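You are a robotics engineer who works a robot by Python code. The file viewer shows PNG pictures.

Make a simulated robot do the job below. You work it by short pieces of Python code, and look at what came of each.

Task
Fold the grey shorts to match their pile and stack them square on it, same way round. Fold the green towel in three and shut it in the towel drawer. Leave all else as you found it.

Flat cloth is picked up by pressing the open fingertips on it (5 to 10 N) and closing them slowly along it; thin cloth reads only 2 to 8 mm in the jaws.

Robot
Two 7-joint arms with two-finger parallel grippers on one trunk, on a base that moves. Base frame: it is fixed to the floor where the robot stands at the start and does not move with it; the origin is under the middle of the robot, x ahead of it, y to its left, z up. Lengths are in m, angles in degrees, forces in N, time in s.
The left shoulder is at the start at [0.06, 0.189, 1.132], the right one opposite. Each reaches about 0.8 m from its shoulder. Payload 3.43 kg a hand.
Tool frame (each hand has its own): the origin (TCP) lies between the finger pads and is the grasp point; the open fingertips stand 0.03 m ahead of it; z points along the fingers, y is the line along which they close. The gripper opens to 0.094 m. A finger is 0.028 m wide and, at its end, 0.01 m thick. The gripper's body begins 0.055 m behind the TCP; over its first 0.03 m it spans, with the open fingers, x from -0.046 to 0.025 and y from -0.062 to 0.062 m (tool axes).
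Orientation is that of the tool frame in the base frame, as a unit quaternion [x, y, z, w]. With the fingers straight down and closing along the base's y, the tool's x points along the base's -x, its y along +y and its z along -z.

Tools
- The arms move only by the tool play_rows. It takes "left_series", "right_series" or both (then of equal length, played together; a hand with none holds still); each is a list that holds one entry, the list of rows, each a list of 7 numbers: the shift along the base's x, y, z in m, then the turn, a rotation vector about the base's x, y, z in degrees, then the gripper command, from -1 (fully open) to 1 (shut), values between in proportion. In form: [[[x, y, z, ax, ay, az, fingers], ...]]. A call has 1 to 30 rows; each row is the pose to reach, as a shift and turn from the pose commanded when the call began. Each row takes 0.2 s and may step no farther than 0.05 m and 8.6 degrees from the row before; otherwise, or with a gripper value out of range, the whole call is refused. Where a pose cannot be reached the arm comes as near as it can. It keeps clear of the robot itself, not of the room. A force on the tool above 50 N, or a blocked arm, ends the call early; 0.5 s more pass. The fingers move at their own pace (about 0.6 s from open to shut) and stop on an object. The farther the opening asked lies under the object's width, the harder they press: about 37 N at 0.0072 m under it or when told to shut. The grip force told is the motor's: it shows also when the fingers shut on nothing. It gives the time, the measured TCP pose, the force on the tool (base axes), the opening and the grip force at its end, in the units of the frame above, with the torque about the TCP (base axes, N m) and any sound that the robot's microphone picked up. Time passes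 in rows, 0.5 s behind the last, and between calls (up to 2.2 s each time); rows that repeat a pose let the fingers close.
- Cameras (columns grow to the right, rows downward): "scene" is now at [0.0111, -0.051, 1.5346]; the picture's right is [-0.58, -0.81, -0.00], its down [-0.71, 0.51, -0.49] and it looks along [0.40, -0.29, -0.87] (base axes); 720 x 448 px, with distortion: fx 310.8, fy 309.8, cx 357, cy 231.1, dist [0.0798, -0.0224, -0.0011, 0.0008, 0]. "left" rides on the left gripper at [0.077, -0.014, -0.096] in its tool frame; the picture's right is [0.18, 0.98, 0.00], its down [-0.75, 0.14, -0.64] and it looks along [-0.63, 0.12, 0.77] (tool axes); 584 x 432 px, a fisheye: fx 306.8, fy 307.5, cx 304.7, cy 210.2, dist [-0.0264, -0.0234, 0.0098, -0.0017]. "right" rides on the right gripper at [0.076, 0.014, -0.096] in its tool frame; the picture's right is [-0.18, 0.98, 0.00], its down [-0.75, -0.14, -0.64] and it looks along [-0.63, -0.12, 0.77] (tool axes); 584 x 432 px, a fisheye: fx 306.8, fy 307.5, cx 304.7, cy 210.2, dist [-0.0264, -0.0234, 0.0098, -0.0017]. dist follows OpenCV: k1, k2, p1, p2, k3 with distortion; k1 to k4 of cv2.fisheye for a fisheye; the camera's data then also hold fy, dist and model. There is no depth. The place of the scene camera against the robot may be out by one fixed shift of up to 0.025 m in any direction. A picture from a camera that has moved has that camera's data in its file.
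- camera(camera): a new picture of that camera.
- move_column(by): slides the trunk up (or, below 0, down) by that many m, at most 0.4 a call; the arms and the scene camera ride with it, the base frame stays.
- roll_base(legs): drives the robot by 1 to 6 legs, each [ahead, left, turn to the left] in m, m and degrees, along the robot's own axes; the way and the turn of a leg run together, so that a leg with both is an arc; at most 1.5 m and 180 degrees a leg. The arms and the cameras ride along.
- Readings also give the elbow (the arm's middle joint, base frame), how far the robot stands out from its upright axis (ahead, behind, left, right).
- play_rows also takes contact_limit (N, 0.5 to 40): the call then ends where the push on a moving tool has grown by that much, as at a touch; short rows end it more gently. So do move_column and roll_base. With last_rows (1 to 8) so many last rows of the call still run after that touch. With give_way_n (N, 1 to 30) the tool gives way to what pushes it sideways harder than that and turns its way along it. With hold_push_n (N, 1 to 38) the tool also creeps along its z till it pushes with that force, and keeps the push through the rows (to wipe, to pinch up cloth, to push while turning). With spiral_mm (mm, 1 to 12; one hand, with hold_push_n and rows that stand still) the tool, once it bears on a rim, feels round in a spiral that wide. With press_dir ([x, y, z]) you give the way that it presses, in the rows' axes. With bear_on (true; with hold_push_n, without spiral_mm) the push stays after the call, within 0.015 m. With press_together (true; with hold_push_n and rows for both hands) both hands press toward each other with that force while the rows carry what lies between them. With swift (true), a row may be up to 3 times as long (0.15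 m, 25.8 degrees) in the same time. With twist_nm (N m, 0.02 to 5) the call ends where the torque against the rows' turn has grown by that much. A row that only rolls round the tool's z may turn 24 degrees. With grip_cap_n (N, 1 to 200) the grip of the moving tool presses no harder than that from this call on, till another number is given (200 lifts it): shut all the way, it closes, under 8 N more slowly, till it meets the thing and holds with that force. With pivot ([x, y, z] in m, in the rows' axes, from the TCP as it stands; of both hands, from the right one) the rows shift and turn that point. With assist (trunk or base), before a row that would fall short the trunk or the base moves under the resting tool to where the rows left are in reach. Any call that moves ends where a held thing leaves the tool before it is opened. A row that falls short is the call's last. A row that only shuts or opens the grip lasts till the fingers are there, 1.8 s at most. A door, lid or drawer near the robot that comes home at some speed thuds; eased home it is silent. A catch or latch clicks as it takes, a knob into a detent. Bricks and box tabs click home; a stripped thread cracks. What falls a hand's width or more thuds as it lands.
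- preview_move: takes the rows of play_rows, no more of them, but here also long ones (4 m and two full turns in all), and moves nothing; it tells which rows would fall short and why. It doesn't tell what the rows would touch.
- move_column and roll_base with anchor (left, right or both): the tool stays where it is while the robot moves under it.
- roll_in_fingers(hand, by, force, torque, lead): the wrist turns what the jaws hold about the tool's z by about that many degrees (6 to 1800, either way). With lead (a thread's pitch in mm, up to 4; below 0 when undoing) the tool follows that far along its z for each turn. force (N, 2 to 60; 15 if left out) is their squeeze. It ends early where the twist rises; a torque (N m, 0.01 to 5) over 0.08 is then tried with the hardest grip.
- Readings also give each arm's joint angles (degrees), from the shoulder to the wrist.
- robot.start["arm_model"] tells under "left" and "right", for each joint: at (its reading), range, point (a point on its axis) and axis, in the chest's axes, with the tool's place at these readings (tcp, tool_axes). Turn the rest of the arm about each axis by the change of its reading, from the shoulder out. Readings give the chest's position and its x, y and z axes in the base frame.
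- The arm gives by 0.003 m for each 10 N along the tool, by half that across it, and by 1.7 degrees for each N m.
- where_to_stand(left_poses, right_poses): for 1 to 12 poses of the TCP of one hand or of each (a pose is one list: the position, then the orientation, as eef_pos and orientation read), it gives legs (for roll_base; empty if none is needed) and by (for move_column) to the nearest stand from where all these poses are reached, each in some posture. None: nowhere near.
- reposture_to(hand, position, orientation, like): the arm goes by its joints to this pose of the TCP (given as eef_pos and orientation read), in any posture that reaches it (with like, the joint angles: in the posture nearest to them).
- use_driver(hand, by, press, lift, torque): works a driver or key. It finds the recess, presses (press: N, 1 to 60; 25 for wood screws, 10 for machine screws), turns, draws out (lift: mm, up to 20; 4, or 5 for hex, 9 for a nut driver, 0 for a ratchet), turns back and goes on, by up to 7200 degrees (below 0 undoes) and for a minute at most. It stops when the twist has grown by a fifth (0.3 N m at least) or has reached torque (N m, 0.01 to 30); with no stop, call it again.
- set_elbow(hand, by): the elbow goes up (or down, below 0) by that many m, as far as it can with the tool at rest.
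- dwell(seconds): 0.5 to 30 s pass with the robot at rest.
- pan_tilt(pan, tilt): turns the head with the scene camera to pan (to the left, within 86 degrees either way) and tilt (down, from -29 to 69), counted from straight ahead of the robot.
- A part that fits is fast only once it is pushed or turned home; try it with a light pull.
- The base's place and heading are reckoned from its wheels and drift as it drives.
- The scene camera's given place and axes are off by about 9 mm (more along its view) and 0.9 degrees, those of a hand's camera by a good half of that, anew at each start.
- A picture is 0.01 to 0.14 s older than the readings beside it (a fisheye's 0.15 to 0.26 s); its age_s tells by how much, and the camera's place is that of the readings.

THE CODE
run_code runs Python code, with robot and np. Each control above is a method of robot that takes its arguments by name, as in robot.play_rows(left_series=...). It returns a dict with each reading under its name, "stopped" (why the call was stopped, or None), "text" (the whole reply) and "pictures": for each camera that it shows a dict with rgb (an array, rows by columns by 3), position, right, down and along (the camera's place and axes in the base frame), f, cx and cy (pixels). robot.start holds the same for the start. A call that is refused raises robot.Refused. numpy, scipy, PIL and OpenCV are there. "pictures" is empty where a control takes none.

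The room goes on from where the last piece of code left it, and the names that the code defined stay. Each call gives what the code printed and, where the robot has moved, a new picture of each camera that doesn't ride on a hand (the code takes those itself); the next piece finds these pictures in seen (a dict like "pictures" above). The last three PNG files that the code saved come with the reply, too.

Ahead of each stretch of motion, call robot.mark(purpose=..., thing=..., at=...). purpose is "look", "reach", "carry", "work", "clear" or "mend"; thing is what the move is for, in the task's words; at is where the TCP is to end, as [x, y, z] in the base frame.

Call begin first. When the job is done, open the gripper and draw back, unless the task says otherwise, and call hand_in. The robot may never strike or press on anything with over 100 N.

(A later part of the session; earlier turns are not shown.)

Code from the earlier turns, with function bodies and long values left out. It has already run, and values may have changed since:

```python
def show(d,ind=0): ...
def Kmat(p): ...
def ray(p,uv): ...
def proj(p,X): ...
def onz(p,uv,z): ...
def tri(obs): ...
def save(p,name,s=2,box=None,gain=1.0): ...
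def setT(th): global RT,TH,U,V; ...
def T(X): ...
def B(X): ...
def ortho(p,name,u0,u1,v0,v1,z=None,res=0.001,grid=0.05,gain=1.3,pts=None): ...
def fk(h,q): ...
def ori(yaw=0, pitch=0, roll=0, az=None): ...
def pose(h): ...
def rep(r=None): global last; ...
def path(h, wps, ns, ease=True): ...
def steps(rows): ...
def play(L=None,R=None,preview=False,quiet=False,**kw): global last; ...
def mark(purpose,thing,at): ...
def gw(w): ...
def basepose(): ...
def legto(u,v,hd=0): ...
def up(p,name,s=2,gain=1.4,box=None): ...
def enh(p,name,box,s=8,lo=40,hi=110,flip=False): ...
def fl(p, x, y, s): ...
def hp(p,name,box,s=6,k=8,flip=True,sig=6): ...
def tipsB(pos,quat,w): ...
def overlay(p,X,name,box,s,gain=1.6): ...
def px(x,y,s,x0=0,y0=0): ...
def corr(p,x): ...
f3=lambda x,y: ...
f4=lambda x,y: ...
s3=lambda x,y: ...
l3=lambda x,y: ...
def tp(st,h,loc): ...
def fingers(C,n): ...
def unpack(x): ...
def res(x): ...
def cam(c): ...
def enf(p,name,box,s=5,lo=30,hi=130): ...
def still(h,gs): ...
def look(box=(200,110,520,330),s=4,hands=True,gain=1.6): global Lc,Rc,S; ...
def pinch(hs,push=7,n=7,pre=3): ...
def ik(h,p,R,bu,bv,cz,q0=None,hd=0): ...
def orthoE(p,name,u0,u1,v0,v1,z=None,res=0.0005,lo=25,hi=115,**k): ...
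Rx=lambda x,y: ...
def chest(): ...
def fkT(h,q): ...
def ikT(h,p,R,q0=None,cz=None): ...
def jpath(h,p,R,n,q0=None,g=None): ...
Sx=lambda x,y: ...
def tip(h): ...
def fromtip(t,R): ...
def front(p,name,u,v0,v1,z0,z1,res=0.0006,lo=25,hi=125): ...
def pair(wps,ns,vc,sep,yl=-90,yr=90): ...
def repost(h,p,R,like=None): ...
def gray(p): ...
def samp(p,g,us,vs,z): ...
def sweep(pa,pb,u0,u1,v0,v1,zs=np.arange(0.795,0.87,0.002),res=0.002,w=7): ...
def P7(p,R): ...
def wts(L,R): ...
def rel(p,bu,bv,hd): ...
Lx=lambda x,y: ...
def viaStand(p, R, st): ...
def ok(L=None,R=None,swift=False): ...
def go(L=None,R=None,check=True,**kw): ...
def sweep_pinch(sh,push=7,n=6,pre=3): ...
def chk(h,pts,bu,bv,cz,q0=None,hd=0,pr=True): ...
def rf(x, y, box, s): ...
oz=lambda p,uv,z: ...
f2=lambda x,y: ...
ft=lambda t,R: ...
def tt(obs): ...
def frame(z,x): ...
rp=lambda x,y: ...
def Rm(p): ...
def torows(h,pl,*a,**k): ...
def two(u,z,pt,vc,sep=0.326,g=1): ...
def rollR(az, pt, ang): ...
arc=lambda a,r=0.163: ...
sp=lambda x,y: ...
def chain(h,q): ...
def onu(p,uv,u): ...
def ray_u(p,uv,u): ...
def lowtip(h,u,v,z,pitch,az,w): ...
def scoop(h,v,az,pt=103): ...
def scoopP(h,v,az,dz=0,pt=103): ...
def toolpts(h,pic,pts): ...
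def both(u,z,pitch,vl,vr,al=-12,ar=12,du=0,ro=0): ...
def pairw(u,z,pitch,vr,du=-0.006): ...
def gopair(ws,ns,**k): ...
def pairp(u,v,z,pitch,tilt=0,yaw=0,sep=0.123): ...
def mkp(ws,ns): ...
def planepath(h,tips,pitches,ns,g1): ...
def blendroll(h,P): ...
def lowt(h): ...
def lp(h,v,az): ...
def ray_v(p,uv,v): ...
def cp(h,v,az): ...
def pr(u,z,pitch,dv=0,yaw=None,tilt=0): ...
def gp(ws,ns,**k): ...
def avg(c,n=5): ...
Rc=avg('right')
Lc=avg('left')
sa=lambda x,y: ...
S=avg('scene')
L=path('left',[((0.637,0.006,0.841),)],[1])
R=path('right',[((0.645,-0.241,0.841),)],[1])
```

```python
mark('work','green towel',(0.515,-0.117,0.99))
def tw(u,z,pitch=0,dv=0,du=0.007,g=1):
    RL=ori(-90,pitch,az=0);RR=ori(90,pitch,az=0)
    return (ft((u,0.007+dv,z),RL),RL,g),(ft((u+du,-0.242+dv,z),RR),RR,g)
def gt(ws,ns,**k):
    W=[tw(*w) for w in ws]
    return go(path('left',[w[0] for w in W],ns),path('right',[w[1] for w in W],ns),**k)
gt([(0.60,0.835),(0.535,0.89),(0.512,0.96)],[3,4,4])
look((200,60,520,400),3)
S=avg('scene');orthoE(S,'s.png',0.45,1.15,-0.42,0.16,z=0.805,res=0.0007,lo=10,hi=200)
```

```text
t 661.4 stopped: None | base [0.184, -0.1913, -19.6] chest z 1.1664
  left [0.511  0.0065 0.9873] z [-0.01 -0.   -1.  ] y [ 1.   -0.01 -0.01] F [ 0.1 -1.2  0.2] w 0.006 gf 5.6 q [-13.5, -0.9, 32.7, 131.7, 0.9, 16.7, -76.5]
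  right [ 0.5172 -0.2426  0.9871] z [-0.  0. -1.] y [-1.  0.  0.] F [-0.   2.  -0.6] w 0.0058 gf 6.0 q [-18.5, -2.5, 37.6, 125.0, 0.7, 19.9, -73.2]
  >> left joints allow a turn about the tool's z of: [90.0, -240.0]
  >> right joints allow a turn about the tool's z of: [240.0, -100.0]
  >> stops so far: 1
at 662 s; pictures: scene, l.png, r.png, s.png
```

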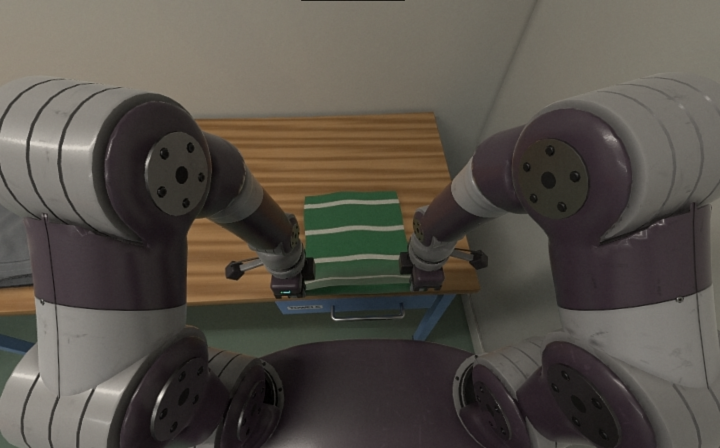

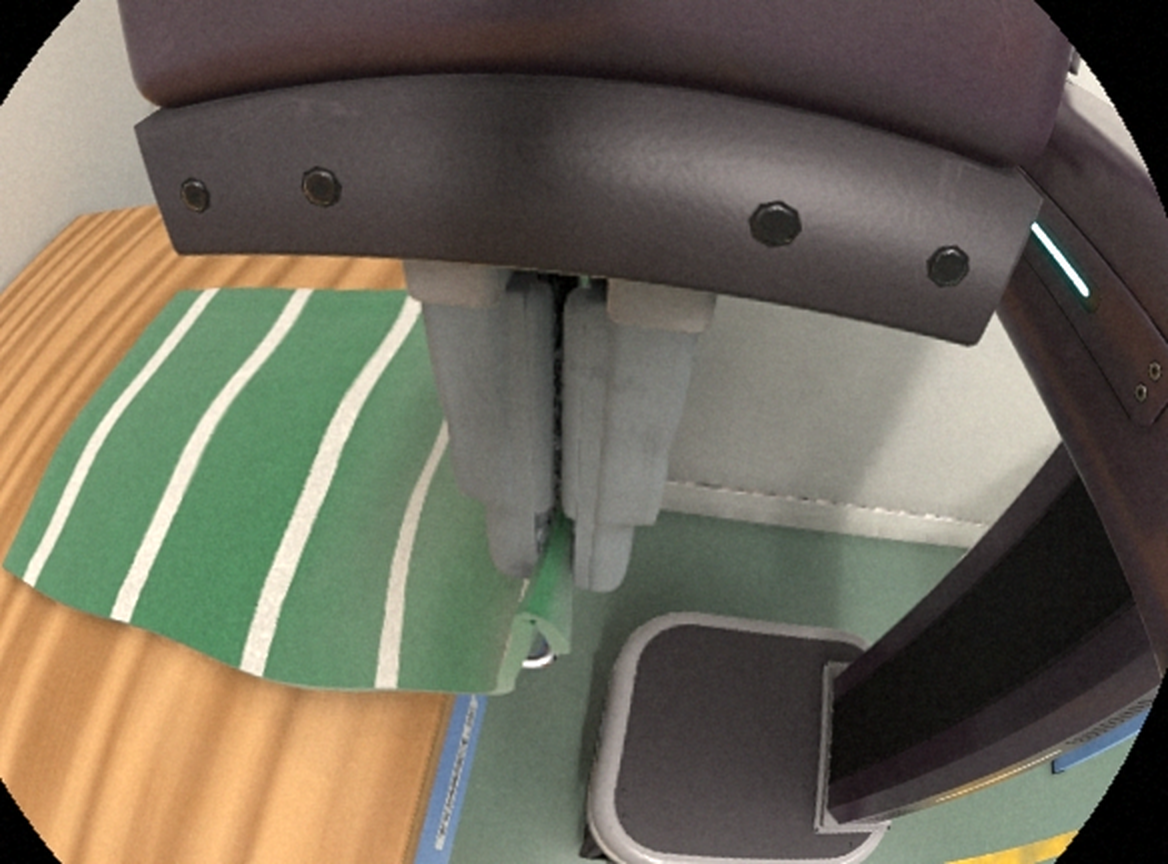

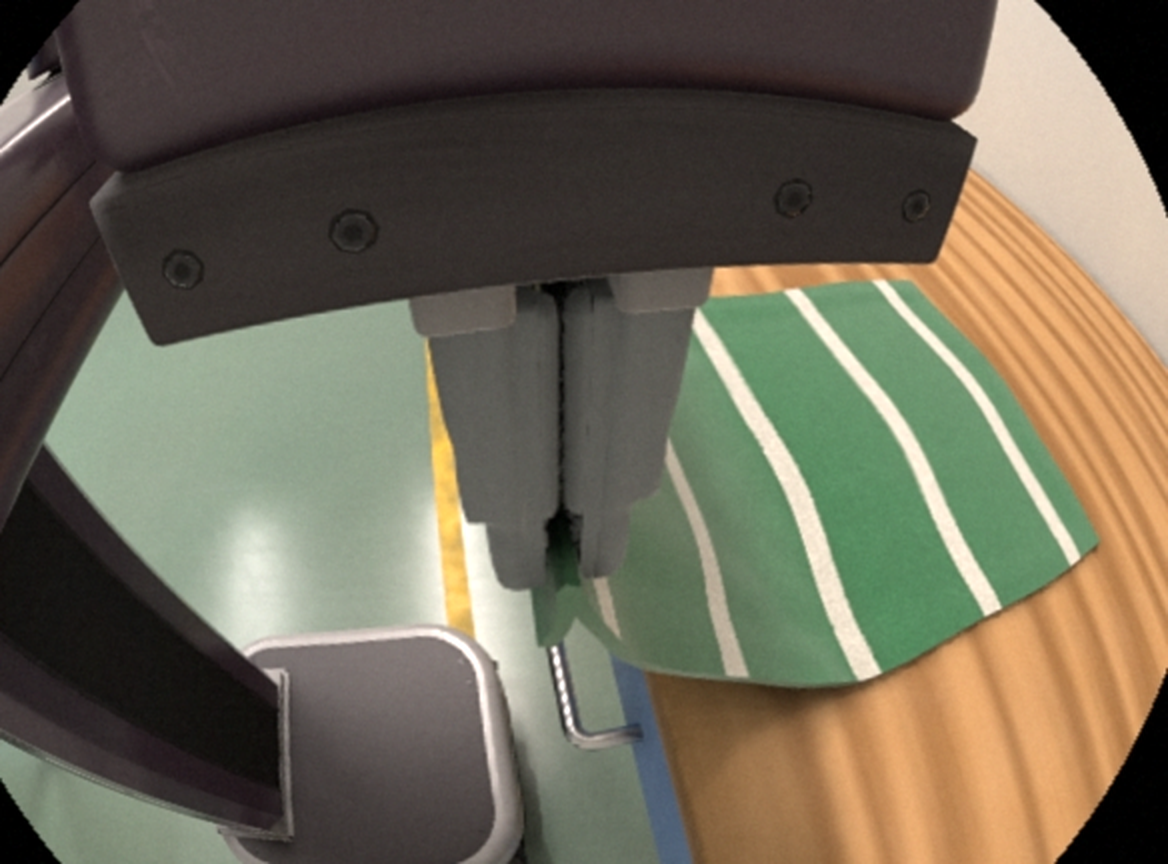

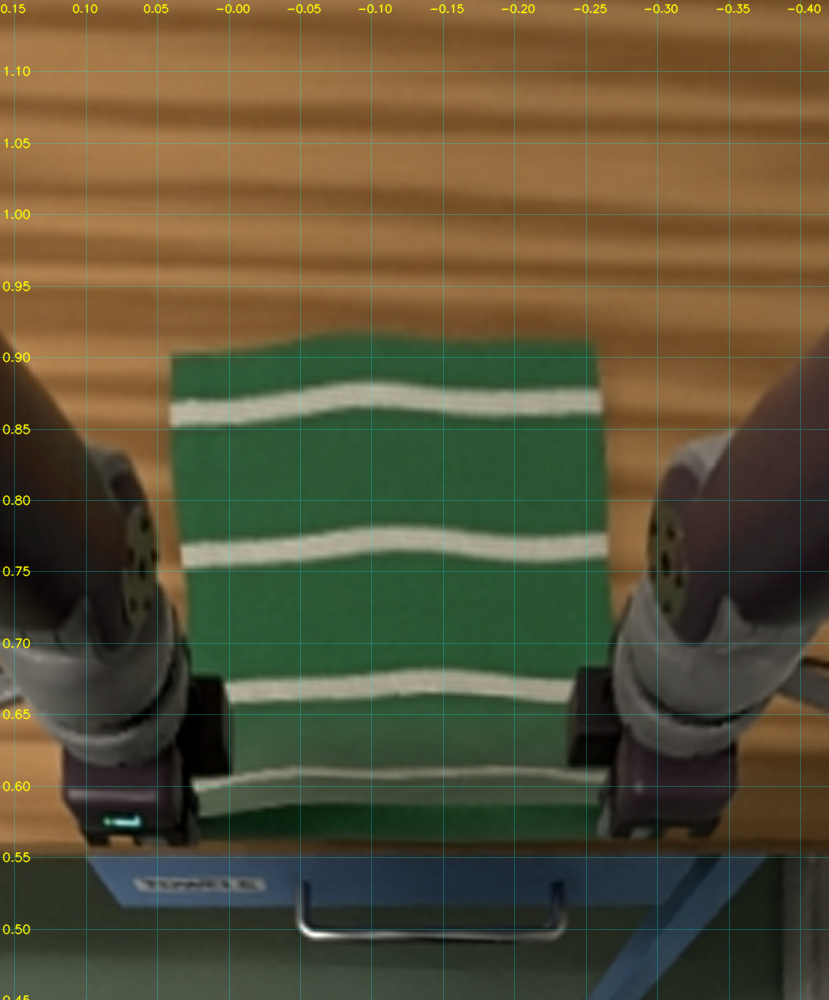

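```python
def tw(u,z,pitch=0,dv=0,du=0.007,g=1):
    RL=ori(-90,pitch,az=0);RR=ori(90,pitch,az=0)
    return (ft((u,0.0055+dv,z),RL),RL,g),(ft((u+du,-0.2405+dv,z),RR),RR,g)
mark('work','green towel',(0.60,-0.117,0.925))
gt([(0.503,0.99),(0.505,0.935),(0.535,0.915,-3),(0.585,0.895,-8)],[3,3,2,2])
look((200,60,520,400),3)
S=avg('scene');orthoE(S,'s.png',0.45,1.0,-0.42,0.16,z=0.805,res=0.0007,lo=10,hi=200)
```

```text
t 665.0 stopped: None | base [0.184, -0.1913, -19.6] chest z 1.1681
  left [0.5914 0.0056 0.9241] z [-0.14  0.01 -0.99] y [ 0.99  0.   -0.14] F [-0.3  0.4  0. ] w 0.0058 gf 5.8 q [-9.4, 21.9, 34.0, 106.7, 2.2, 25.1, -81.5]
  right [ 0.5986 -0.2403  0.9242] z [-0.14 -0.   -0.99] y [-0.99 -0.    0.14] F [-0.1  0.2 -0.2] w 0.0056 gf 5.8 q [-13.7, 24.0, 33.5, 102.3, 3.2, 28.3, -80.4]
  >> left joints allow a turn about the tool's z of: [90.0, -250.0]
  >> right joints allow a turn about the tool's z of: [250.0, -90.0]
  >> stops so far: 1
at 666 s; pictures: scene, l.png, r.png, s.png
```

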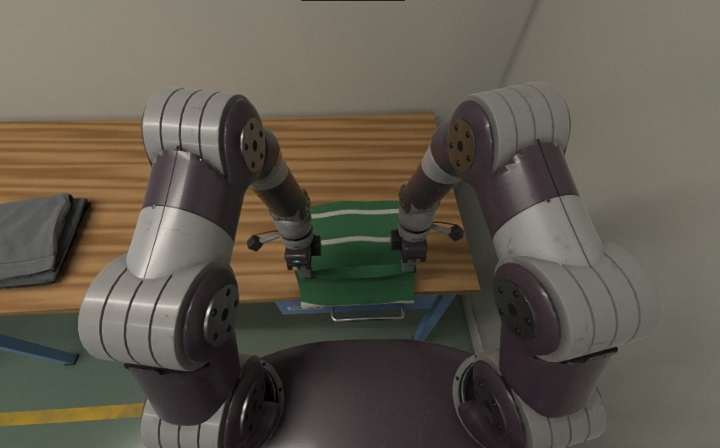

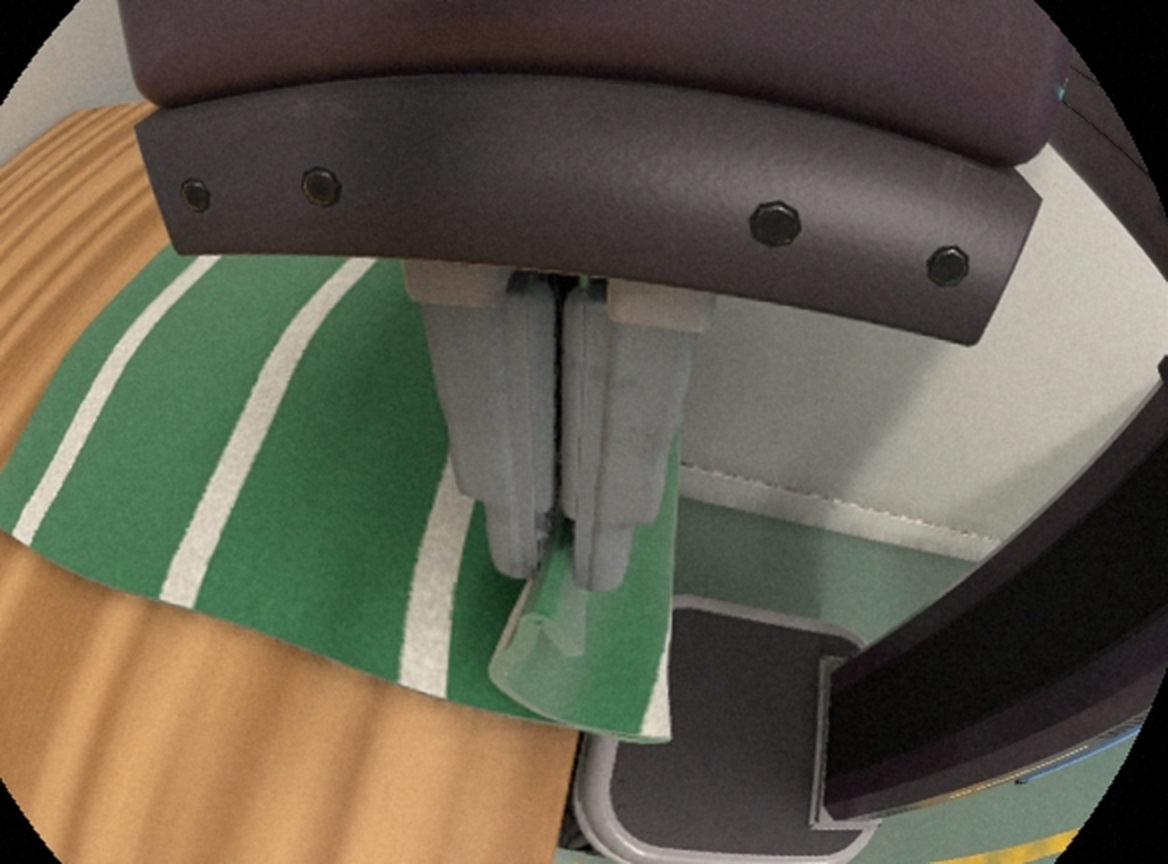

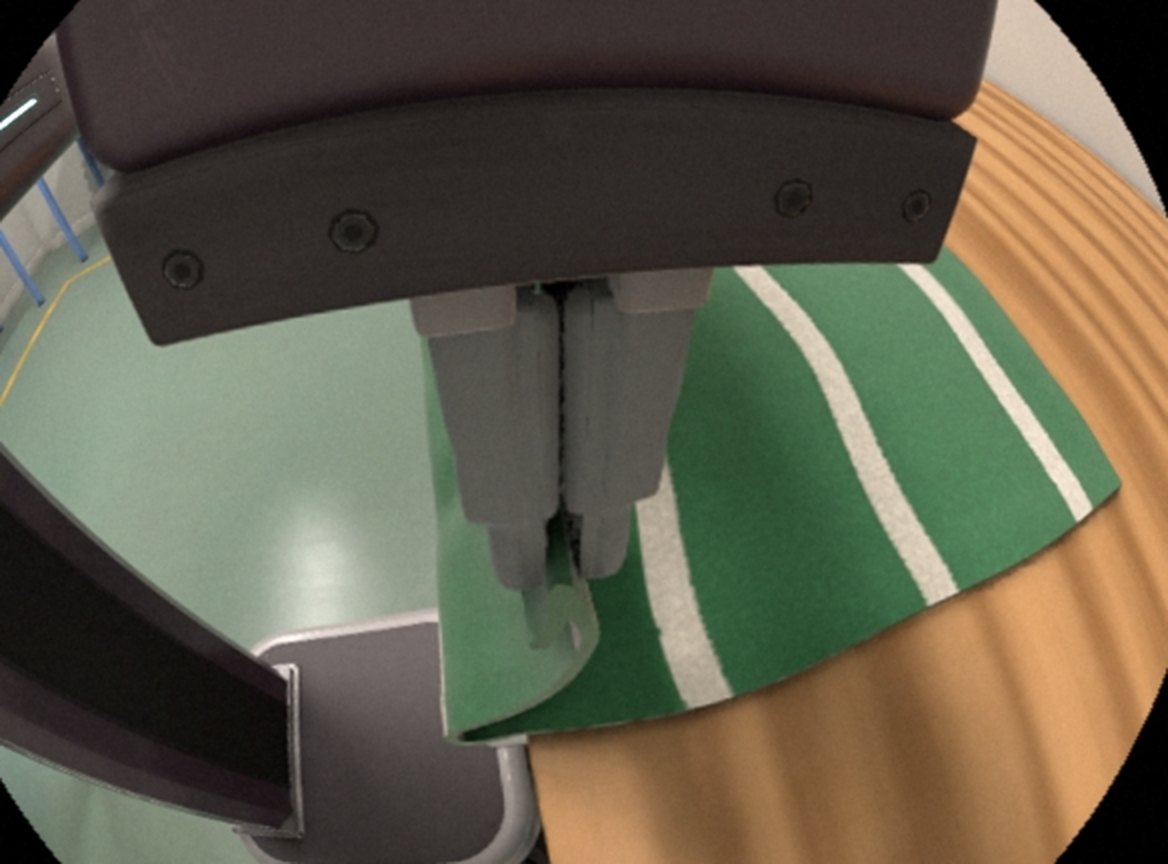

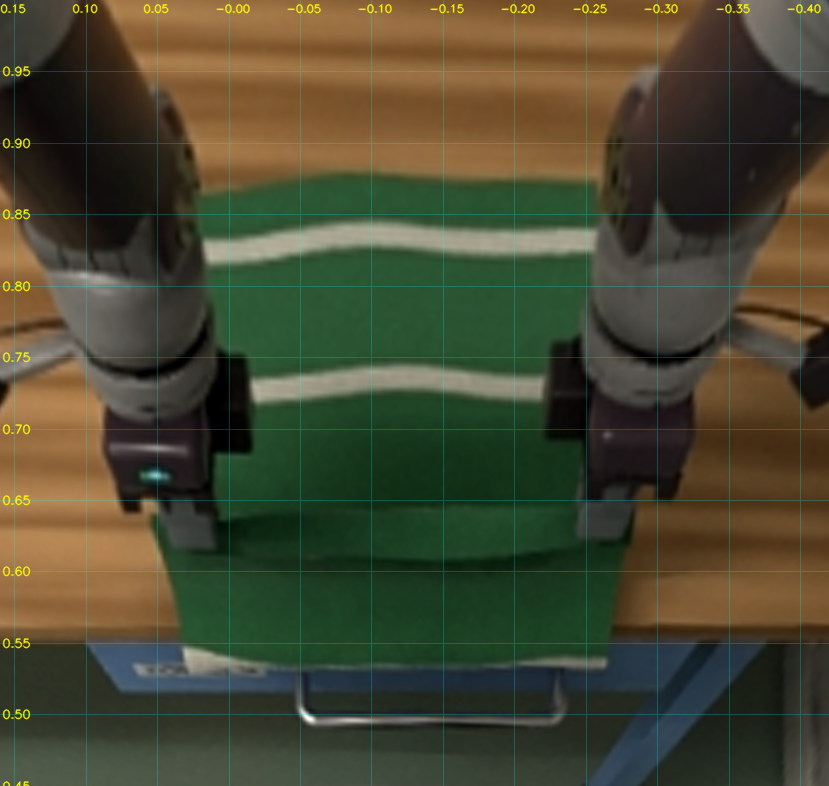

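```python
mark('work','green towel',(0.665,-0.117,0.85))
gt([(0.63,0.852,-15),(0.648,0.819,-22),(0.666,0.824,-22,0,0.007,gw(0.04))],[2,3,3])
look((200,60,520,400),3)
S=avg('scene');orthoE(S,'s.png',0.45,1.0,-0.42,0.16,z=0.808,res=0.0007,lo=10,hi=200)
```

```text
t 668.3 stopped: None | base [0.184, -0.1913, -19.6] chest z 1.168
  left [0.6745 0.0061 0.8523] z [-0.38 -0.   -0.93] y [ 0.93 -0.   -0.38] F [-0.4  0.7  0. ] w 0.0398 gf 0.1 q [-6.1, 54.5, 22.6, 73.4, 3.6, 51.5, -85.6]
  right [ 0.6829 -0.2402  0.8526] z [-0.37 -0.   -0.93] y [-0.93  0.    0.37] F [-0.2 -0.1 -0.1] w 0.0396 gf 0.1 q [-10.2, 57.2, 21.2, 68.6, 4.0, 54.7, -83.7]
  >> left joints allow a turn about the tool's z of: [80.0, -250.0]
  >> right joints allow a turn about the tool's z of: [250.0, -80.0]
  >> stops so far: 1
at 668 s; pictures: scene, l.png, r.png, s.png
```

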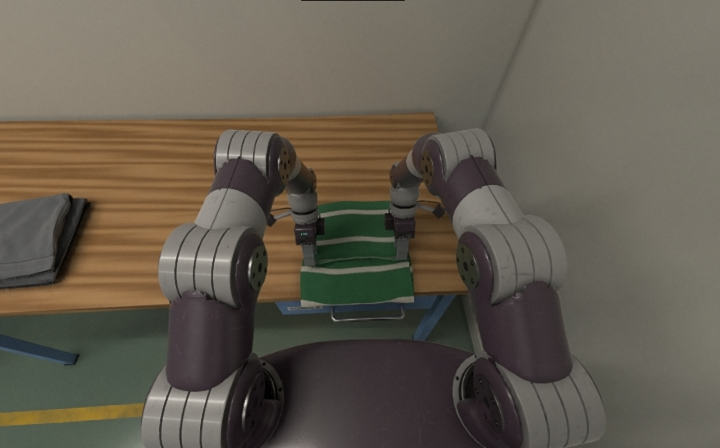

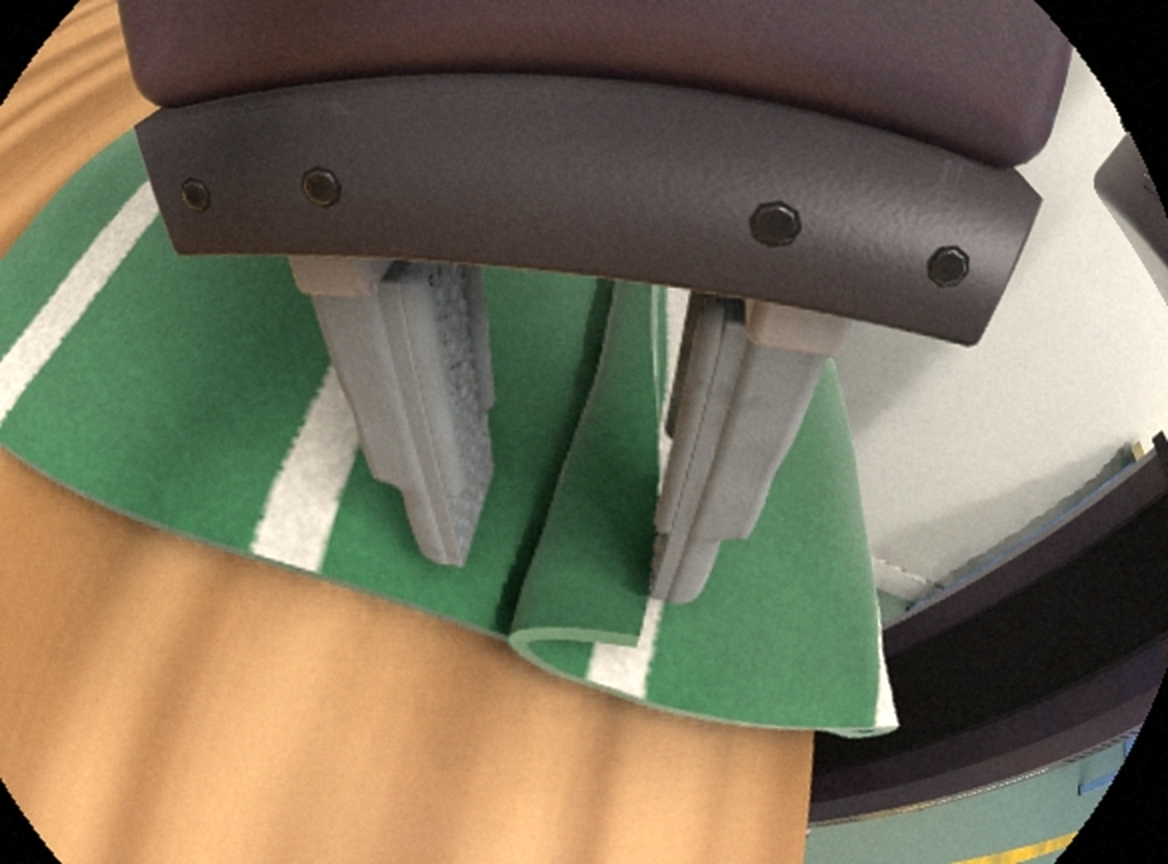

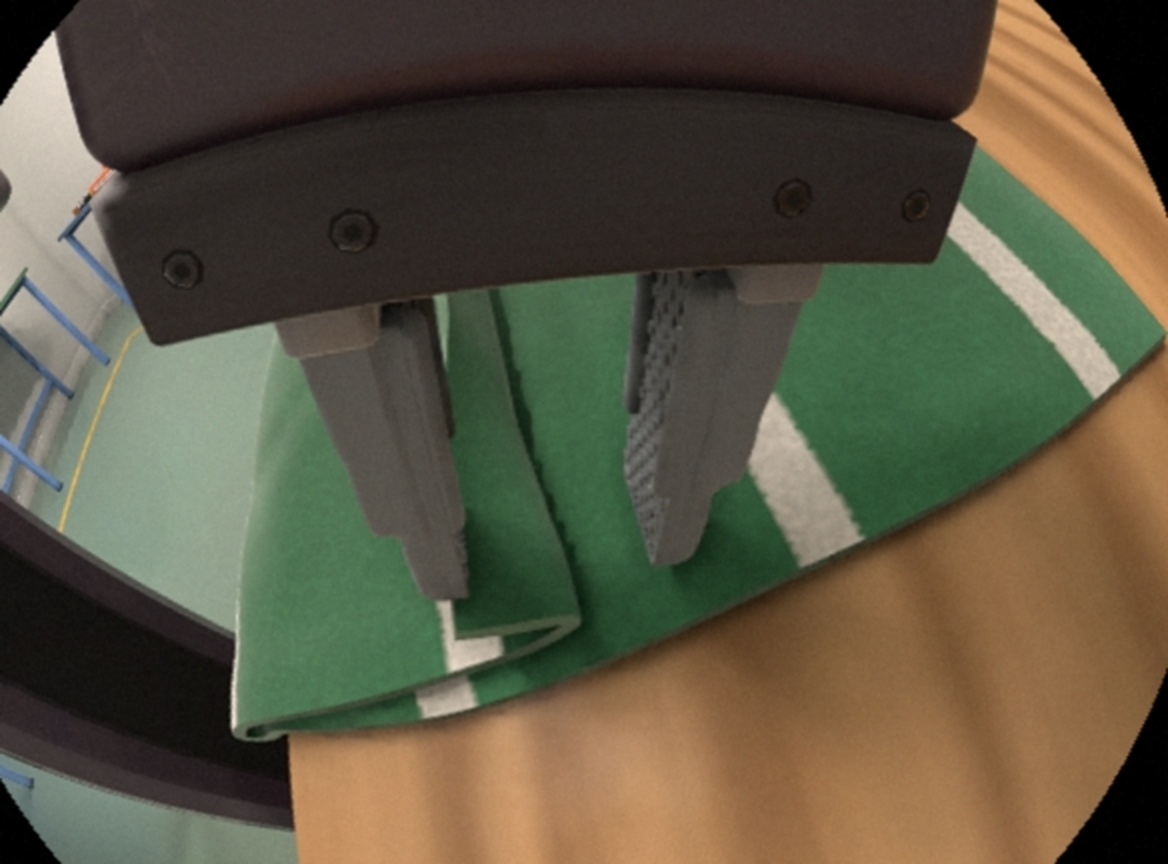

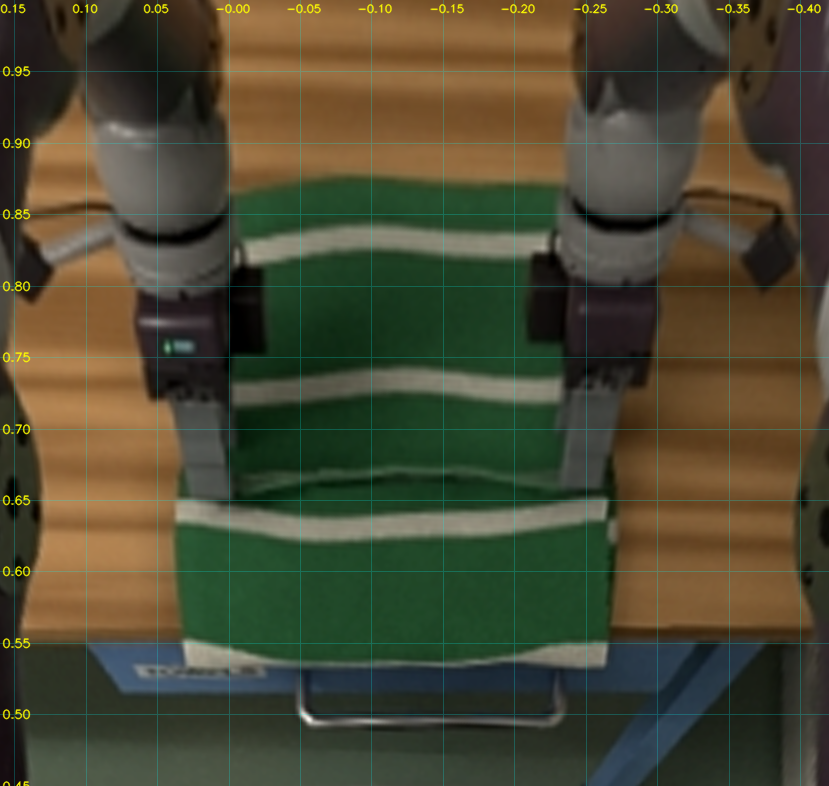

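```python
mark('work','green towel',(0.79,-0.11,0.875))
g=gw(0.042)
gt([(0.705,0.826,-12,0,0.007,g),(0.735,0.826,-4,0,0.007,g),(0.79,0.845,0,0.005,0.007,g)],[3,2,3])
look((200,60,520,400),3)
S=avg('scene');orthoE(S,'s.png',0.45,1.0,-0.42,0.16,z=0.808,res=0.0007,lo=10,hi=200)
```

```text
t 670.5 stopped: None | base [0.184, -0.1913, -19.6] chest z 1.168
  left [0.7907 0.0108 0.8752] z [-0. -0. -1.] y [ 1.    0.01 -0.  ] F [-0.1  1.1  0. ] w 0.0427 gf 0.1 q [-4.9, 55.1, 19.6, 65.5, 0.5, 39.6, -84.0]
  right [ 0.7962 -0.2356  0.874 ] z [-0.    0.01 -1.  ] y [-1.  0.  0.] F [-0.3 -0.1 -0.3] w 0.0427 gf 0.0 q [-9.9, 58.8, 17.8, 60.1, 0.5, 43.3, -81.5]
  >> left joints allow a turn about the tool's z of: [80.0, -250.0]
  >> right joints allow a turn about the tool's z of: [250.0, -90.0]
  >> stops so far: 1
at 670 s; pictures: scene, l.png, r.png, s.png
```

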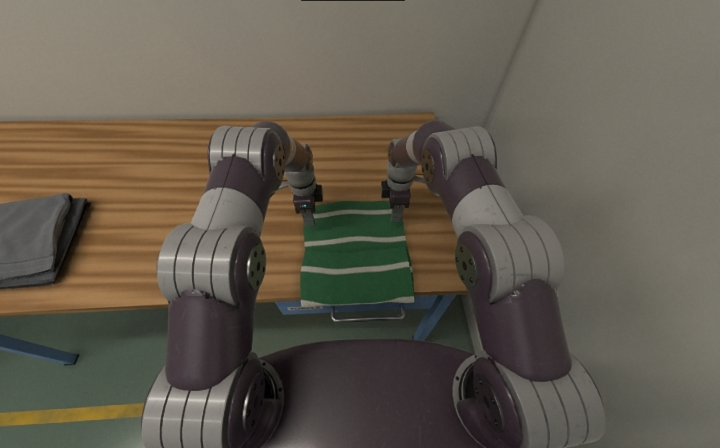

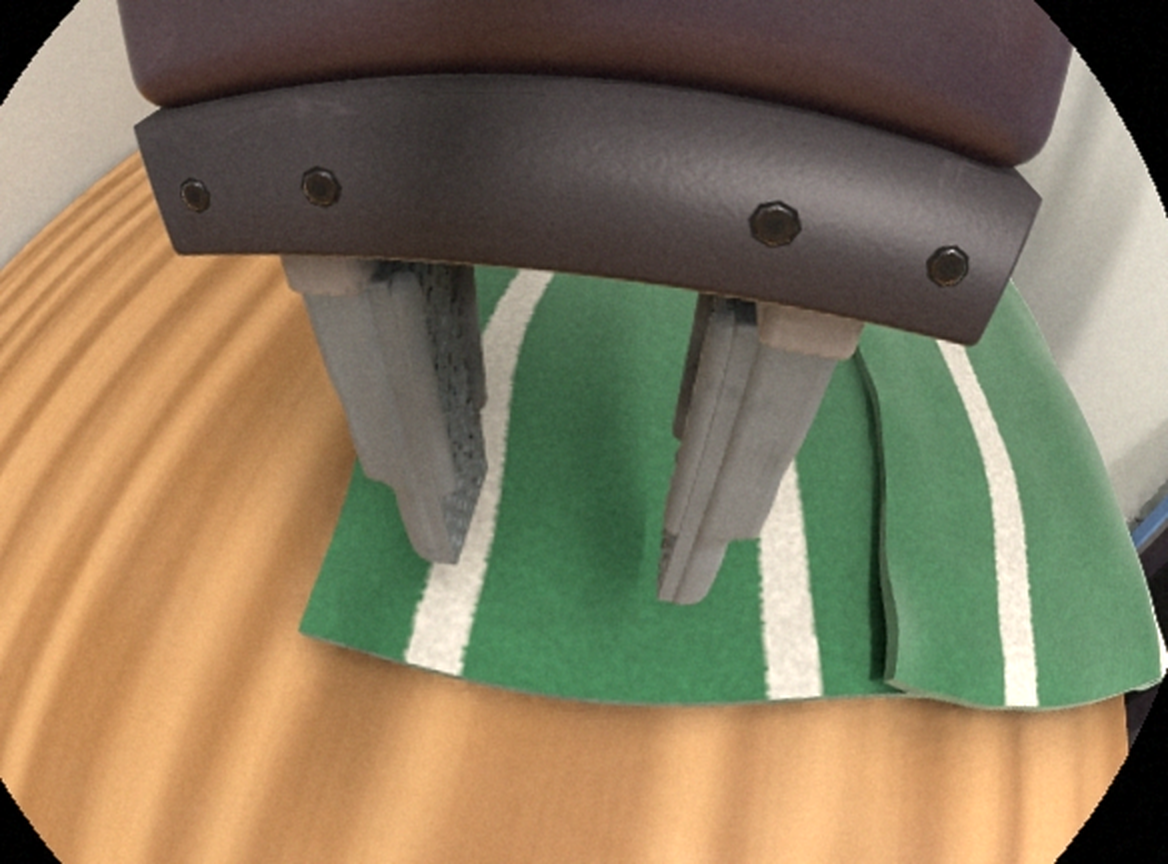

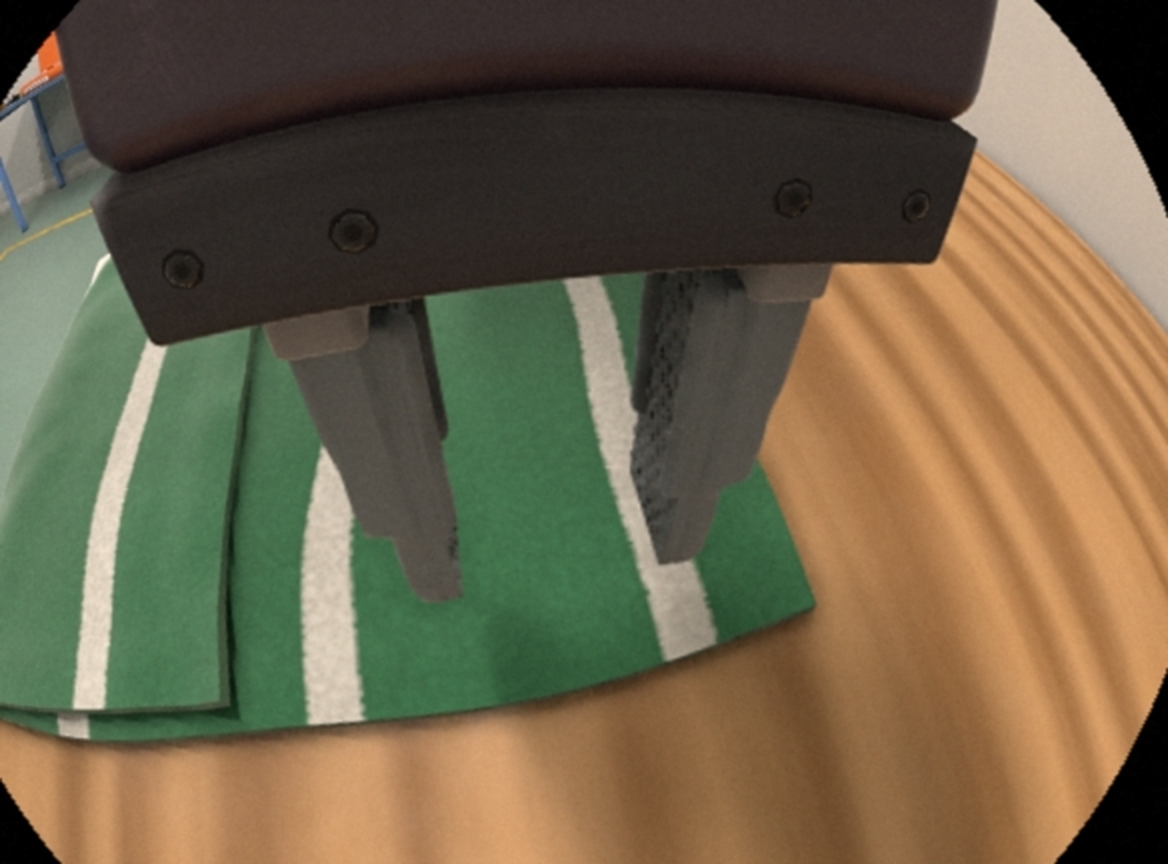

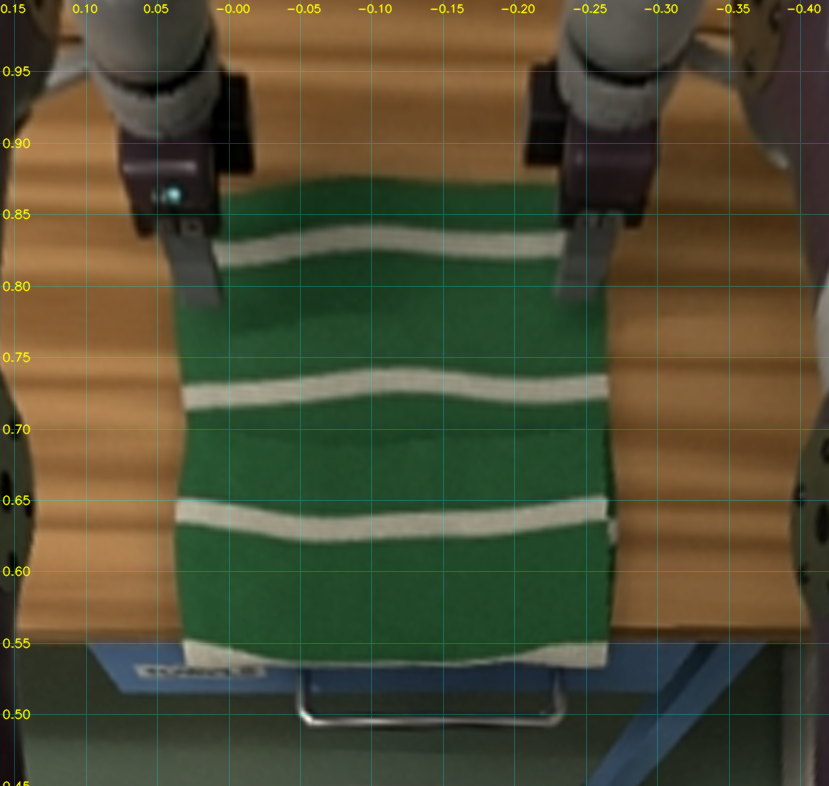

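```python
cl=oz(Lc,f2(300,632),0.806);cr=oz(Rc,f2(815,605),0.806)
print(cl,cr,oz(Lc,f2(325,560),0.806),oz(Rc,f2(793,540),0.806),oz(Lc,f2(893,683),0.812),oz(Rc,f2(226,706),0.812))
mark('work','green towel',(0.838,-0.109,0.834))
pl=(cl[0]-0.029,cl[1]-0.024);prr=(cr[0]-0.029,cr[1]+0.024)
L=path('left',[((pl[0]-0.008,pl[1],0.862),),((pl[0],pl[1],0.839),)],[2,2]);R=path('right',[((prr[0]-0.008,prr[1],0.862),),((prr[0],prr[1],0.839),)],[2,2])
go(L,R,quiet=True)
pinch(['left','right'],7,6,2)
look((200,60,520,400),3)
```

```text
[0.864, 0.037, 0.806] [0.873, -0.254, 0.806] [0.865, 0.012, 0.806] [0.874, -0.231, 0.806] [0.692, 0.025, 0.812] [0.698, -0.26, 0.812]
t 678.9 stopped: None | base [0.184, -0.1913, -19.6] chest z 1.1681
  left [0.8359 0.0127 0.836 ] z [ 0.   -0.01 -1.  ] y [1.   0.01 0.  ] F [-1.   0.9  7.1] w 0.0066 gf 5.3 q [-4.1, 72.8, 11.5, 47.5, 0.5, 48.0, -84.7]
  right [ 0.8451 -0.2296  0.8356] z [ 0.01  0.01 -1.  ] y [-1.    0.   -0.01] F [-0.  -0.5  7. ] w 0.0073 gf 4.6 q [-9.7, 80.1, 6.8, 38.3, 0.3, 54.3, -81.6]
  >> left joints allow a turn about the tool's z of: [80.0, -250.0]
  >> right joints allow a turn about the tool's z of: [250.0, -90.0]
  >> stops so far: 1
at 679 s; pictures: scene, s.png, l.png, r.png
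```

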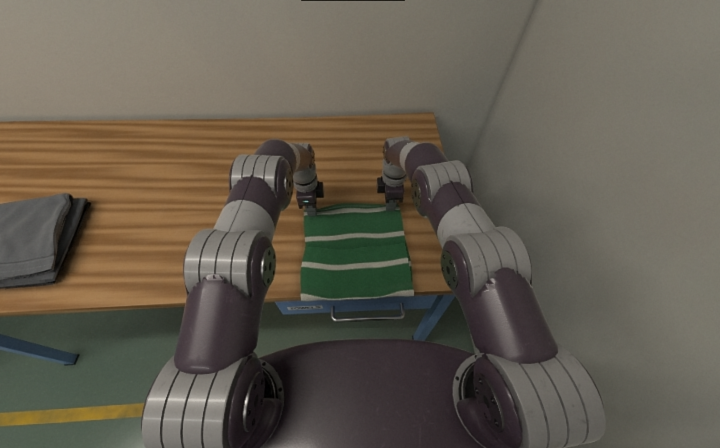

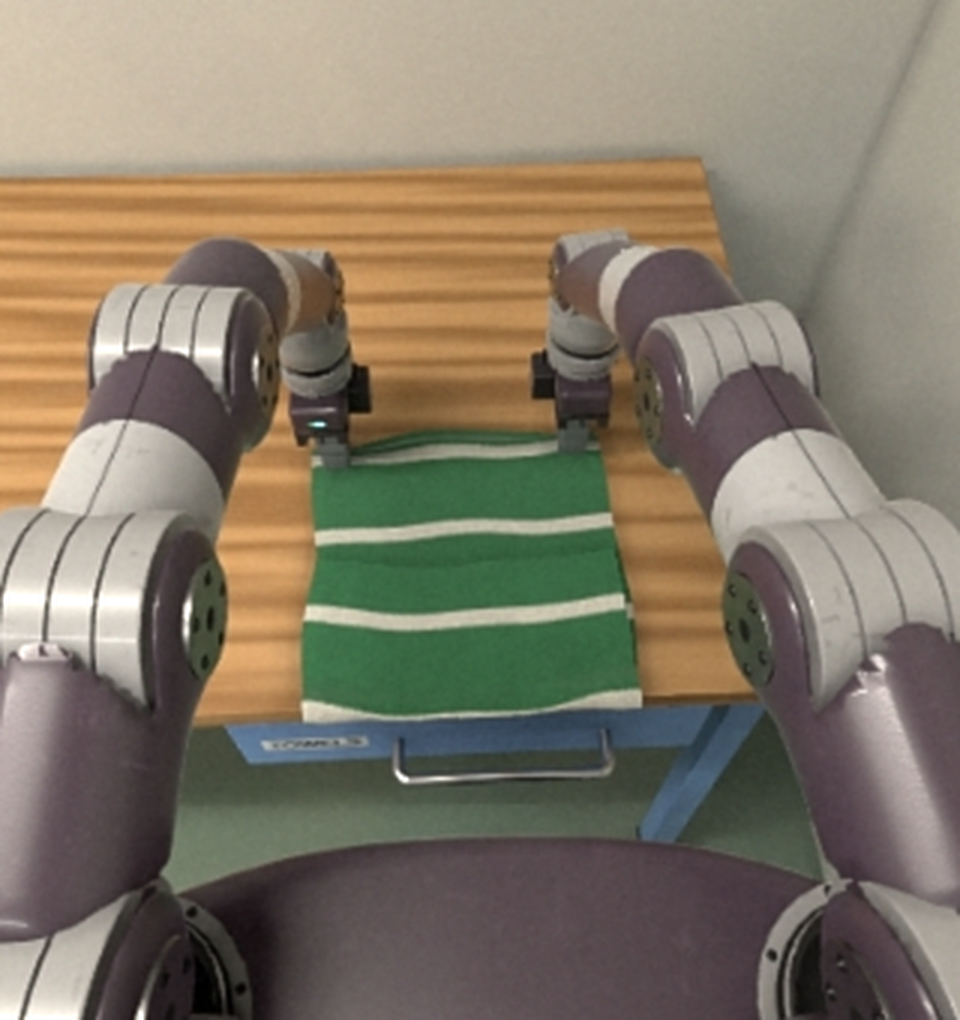

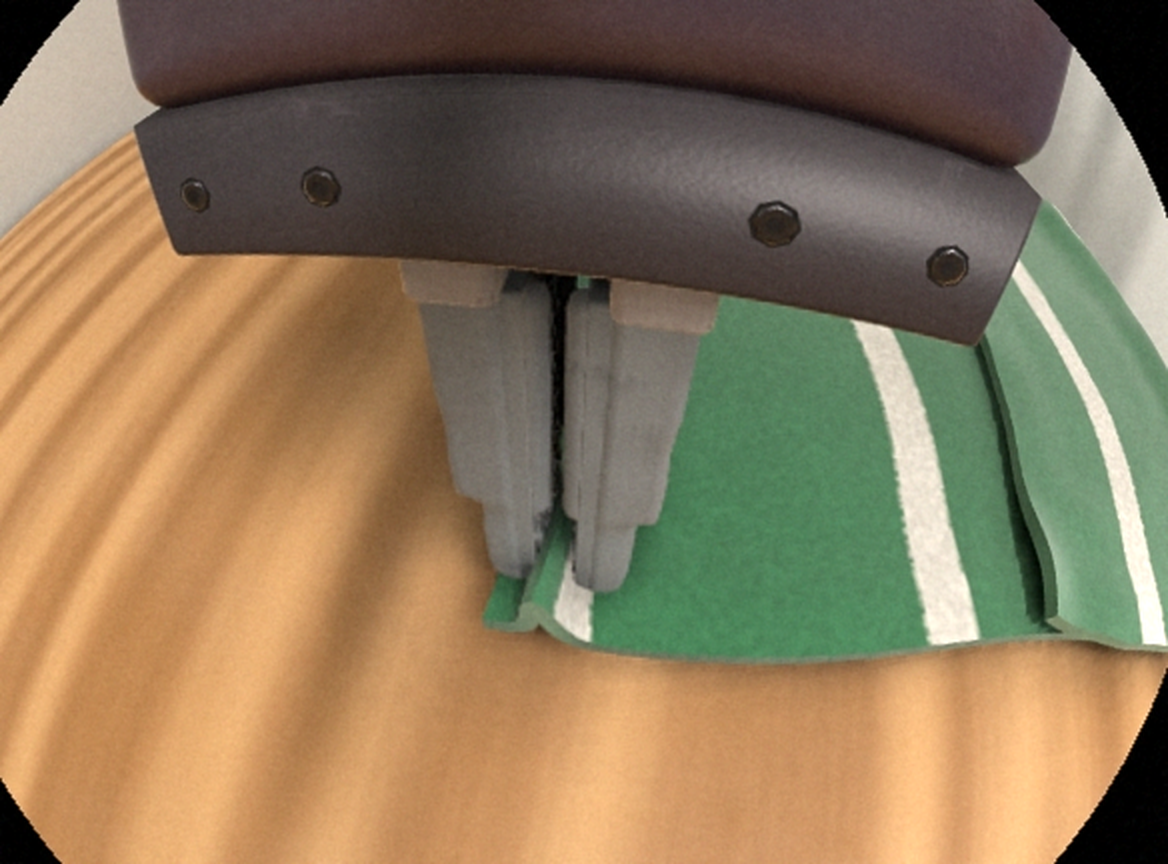

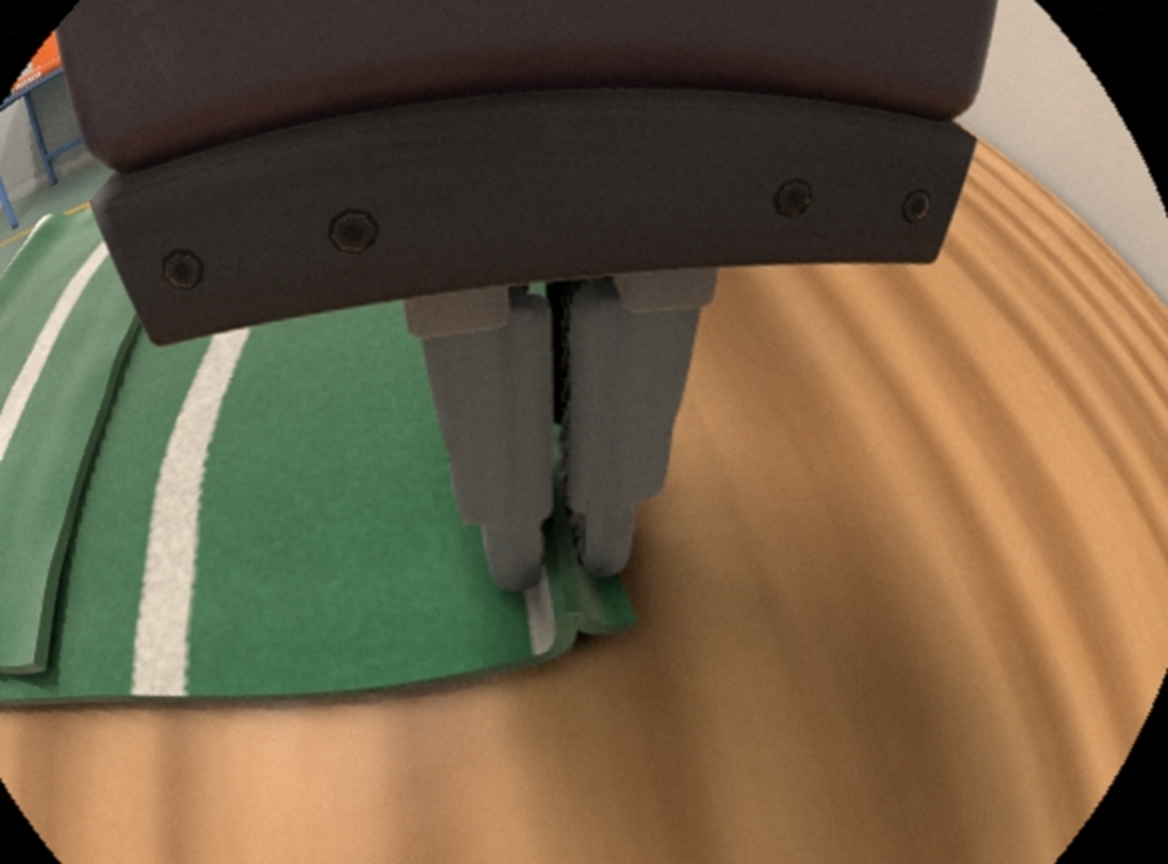

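```python
mark('work','green towel',(0.56,-0.115,0.857))
def tw(u,z,pitch=0,dv=0,du=0.0,g=1):
    RL=ori(-90,pitch,az=0);RR=ori(90,pitch,az=0)
    return (ft((u,0.0127+dv,z),RL),RL,g),(ft((u+du,-0.2296+dv,z),RR),RR,g)
gt([(0.815,0.86,0,0,0.008),(0.765,0.903,0,-0.002,0.006),(0.70,0.915,0,-0.004,0.004),(0.64,0.895,3,-0.006,0.002),(0.605,0.857,8,-0.007,0.001),(0.587,0.825,12,-0.007,0.001),(0.568,0.831,12,-0.007,0.001,gw(0.04))],[2,2,2,2,2,2,3])
look((200,60,520,400),3)
S=avg('scene');orthoE(S,'s.png',0.45,1.0,-0.42,0.16,z=0.812,res=0.0007,lo=10,hi=200)
```

```text
t 682.5 stopped: None | base [0.184, -0.1913, -19.6] chest z 1.1662
  left [0.5608 0.0053 0.8568] z [ 0.21  0.   -0.98] y [0.98 0.   0.21] F [-0.3  0.8 -0.1] w 0.0405 gf 0.0 q [-13.9, -14.7, 96.1, 83.3, -41.9, 4.9, -33.5]
  right [ 0.5615 -0.2364  0.857 ] z [ 0.2  -0.   -0.98] y [-0.98 -0.   -0.2 ] F [0.1 0.1 0. ] w 0.0398 gf 0.1 q [-20.1, -8.4, 90.6, 82.9, -45.4, 5.6, -26.4]
  >> left joints allow a turn about the tool's z of: [260.0, -210.0]
  >> right joints allow a turn about the tool's z of: [210.0, -260.0]
  >> stops so far: 1
at 683 s; pictures: scene, l.png, r.png, s.png
```

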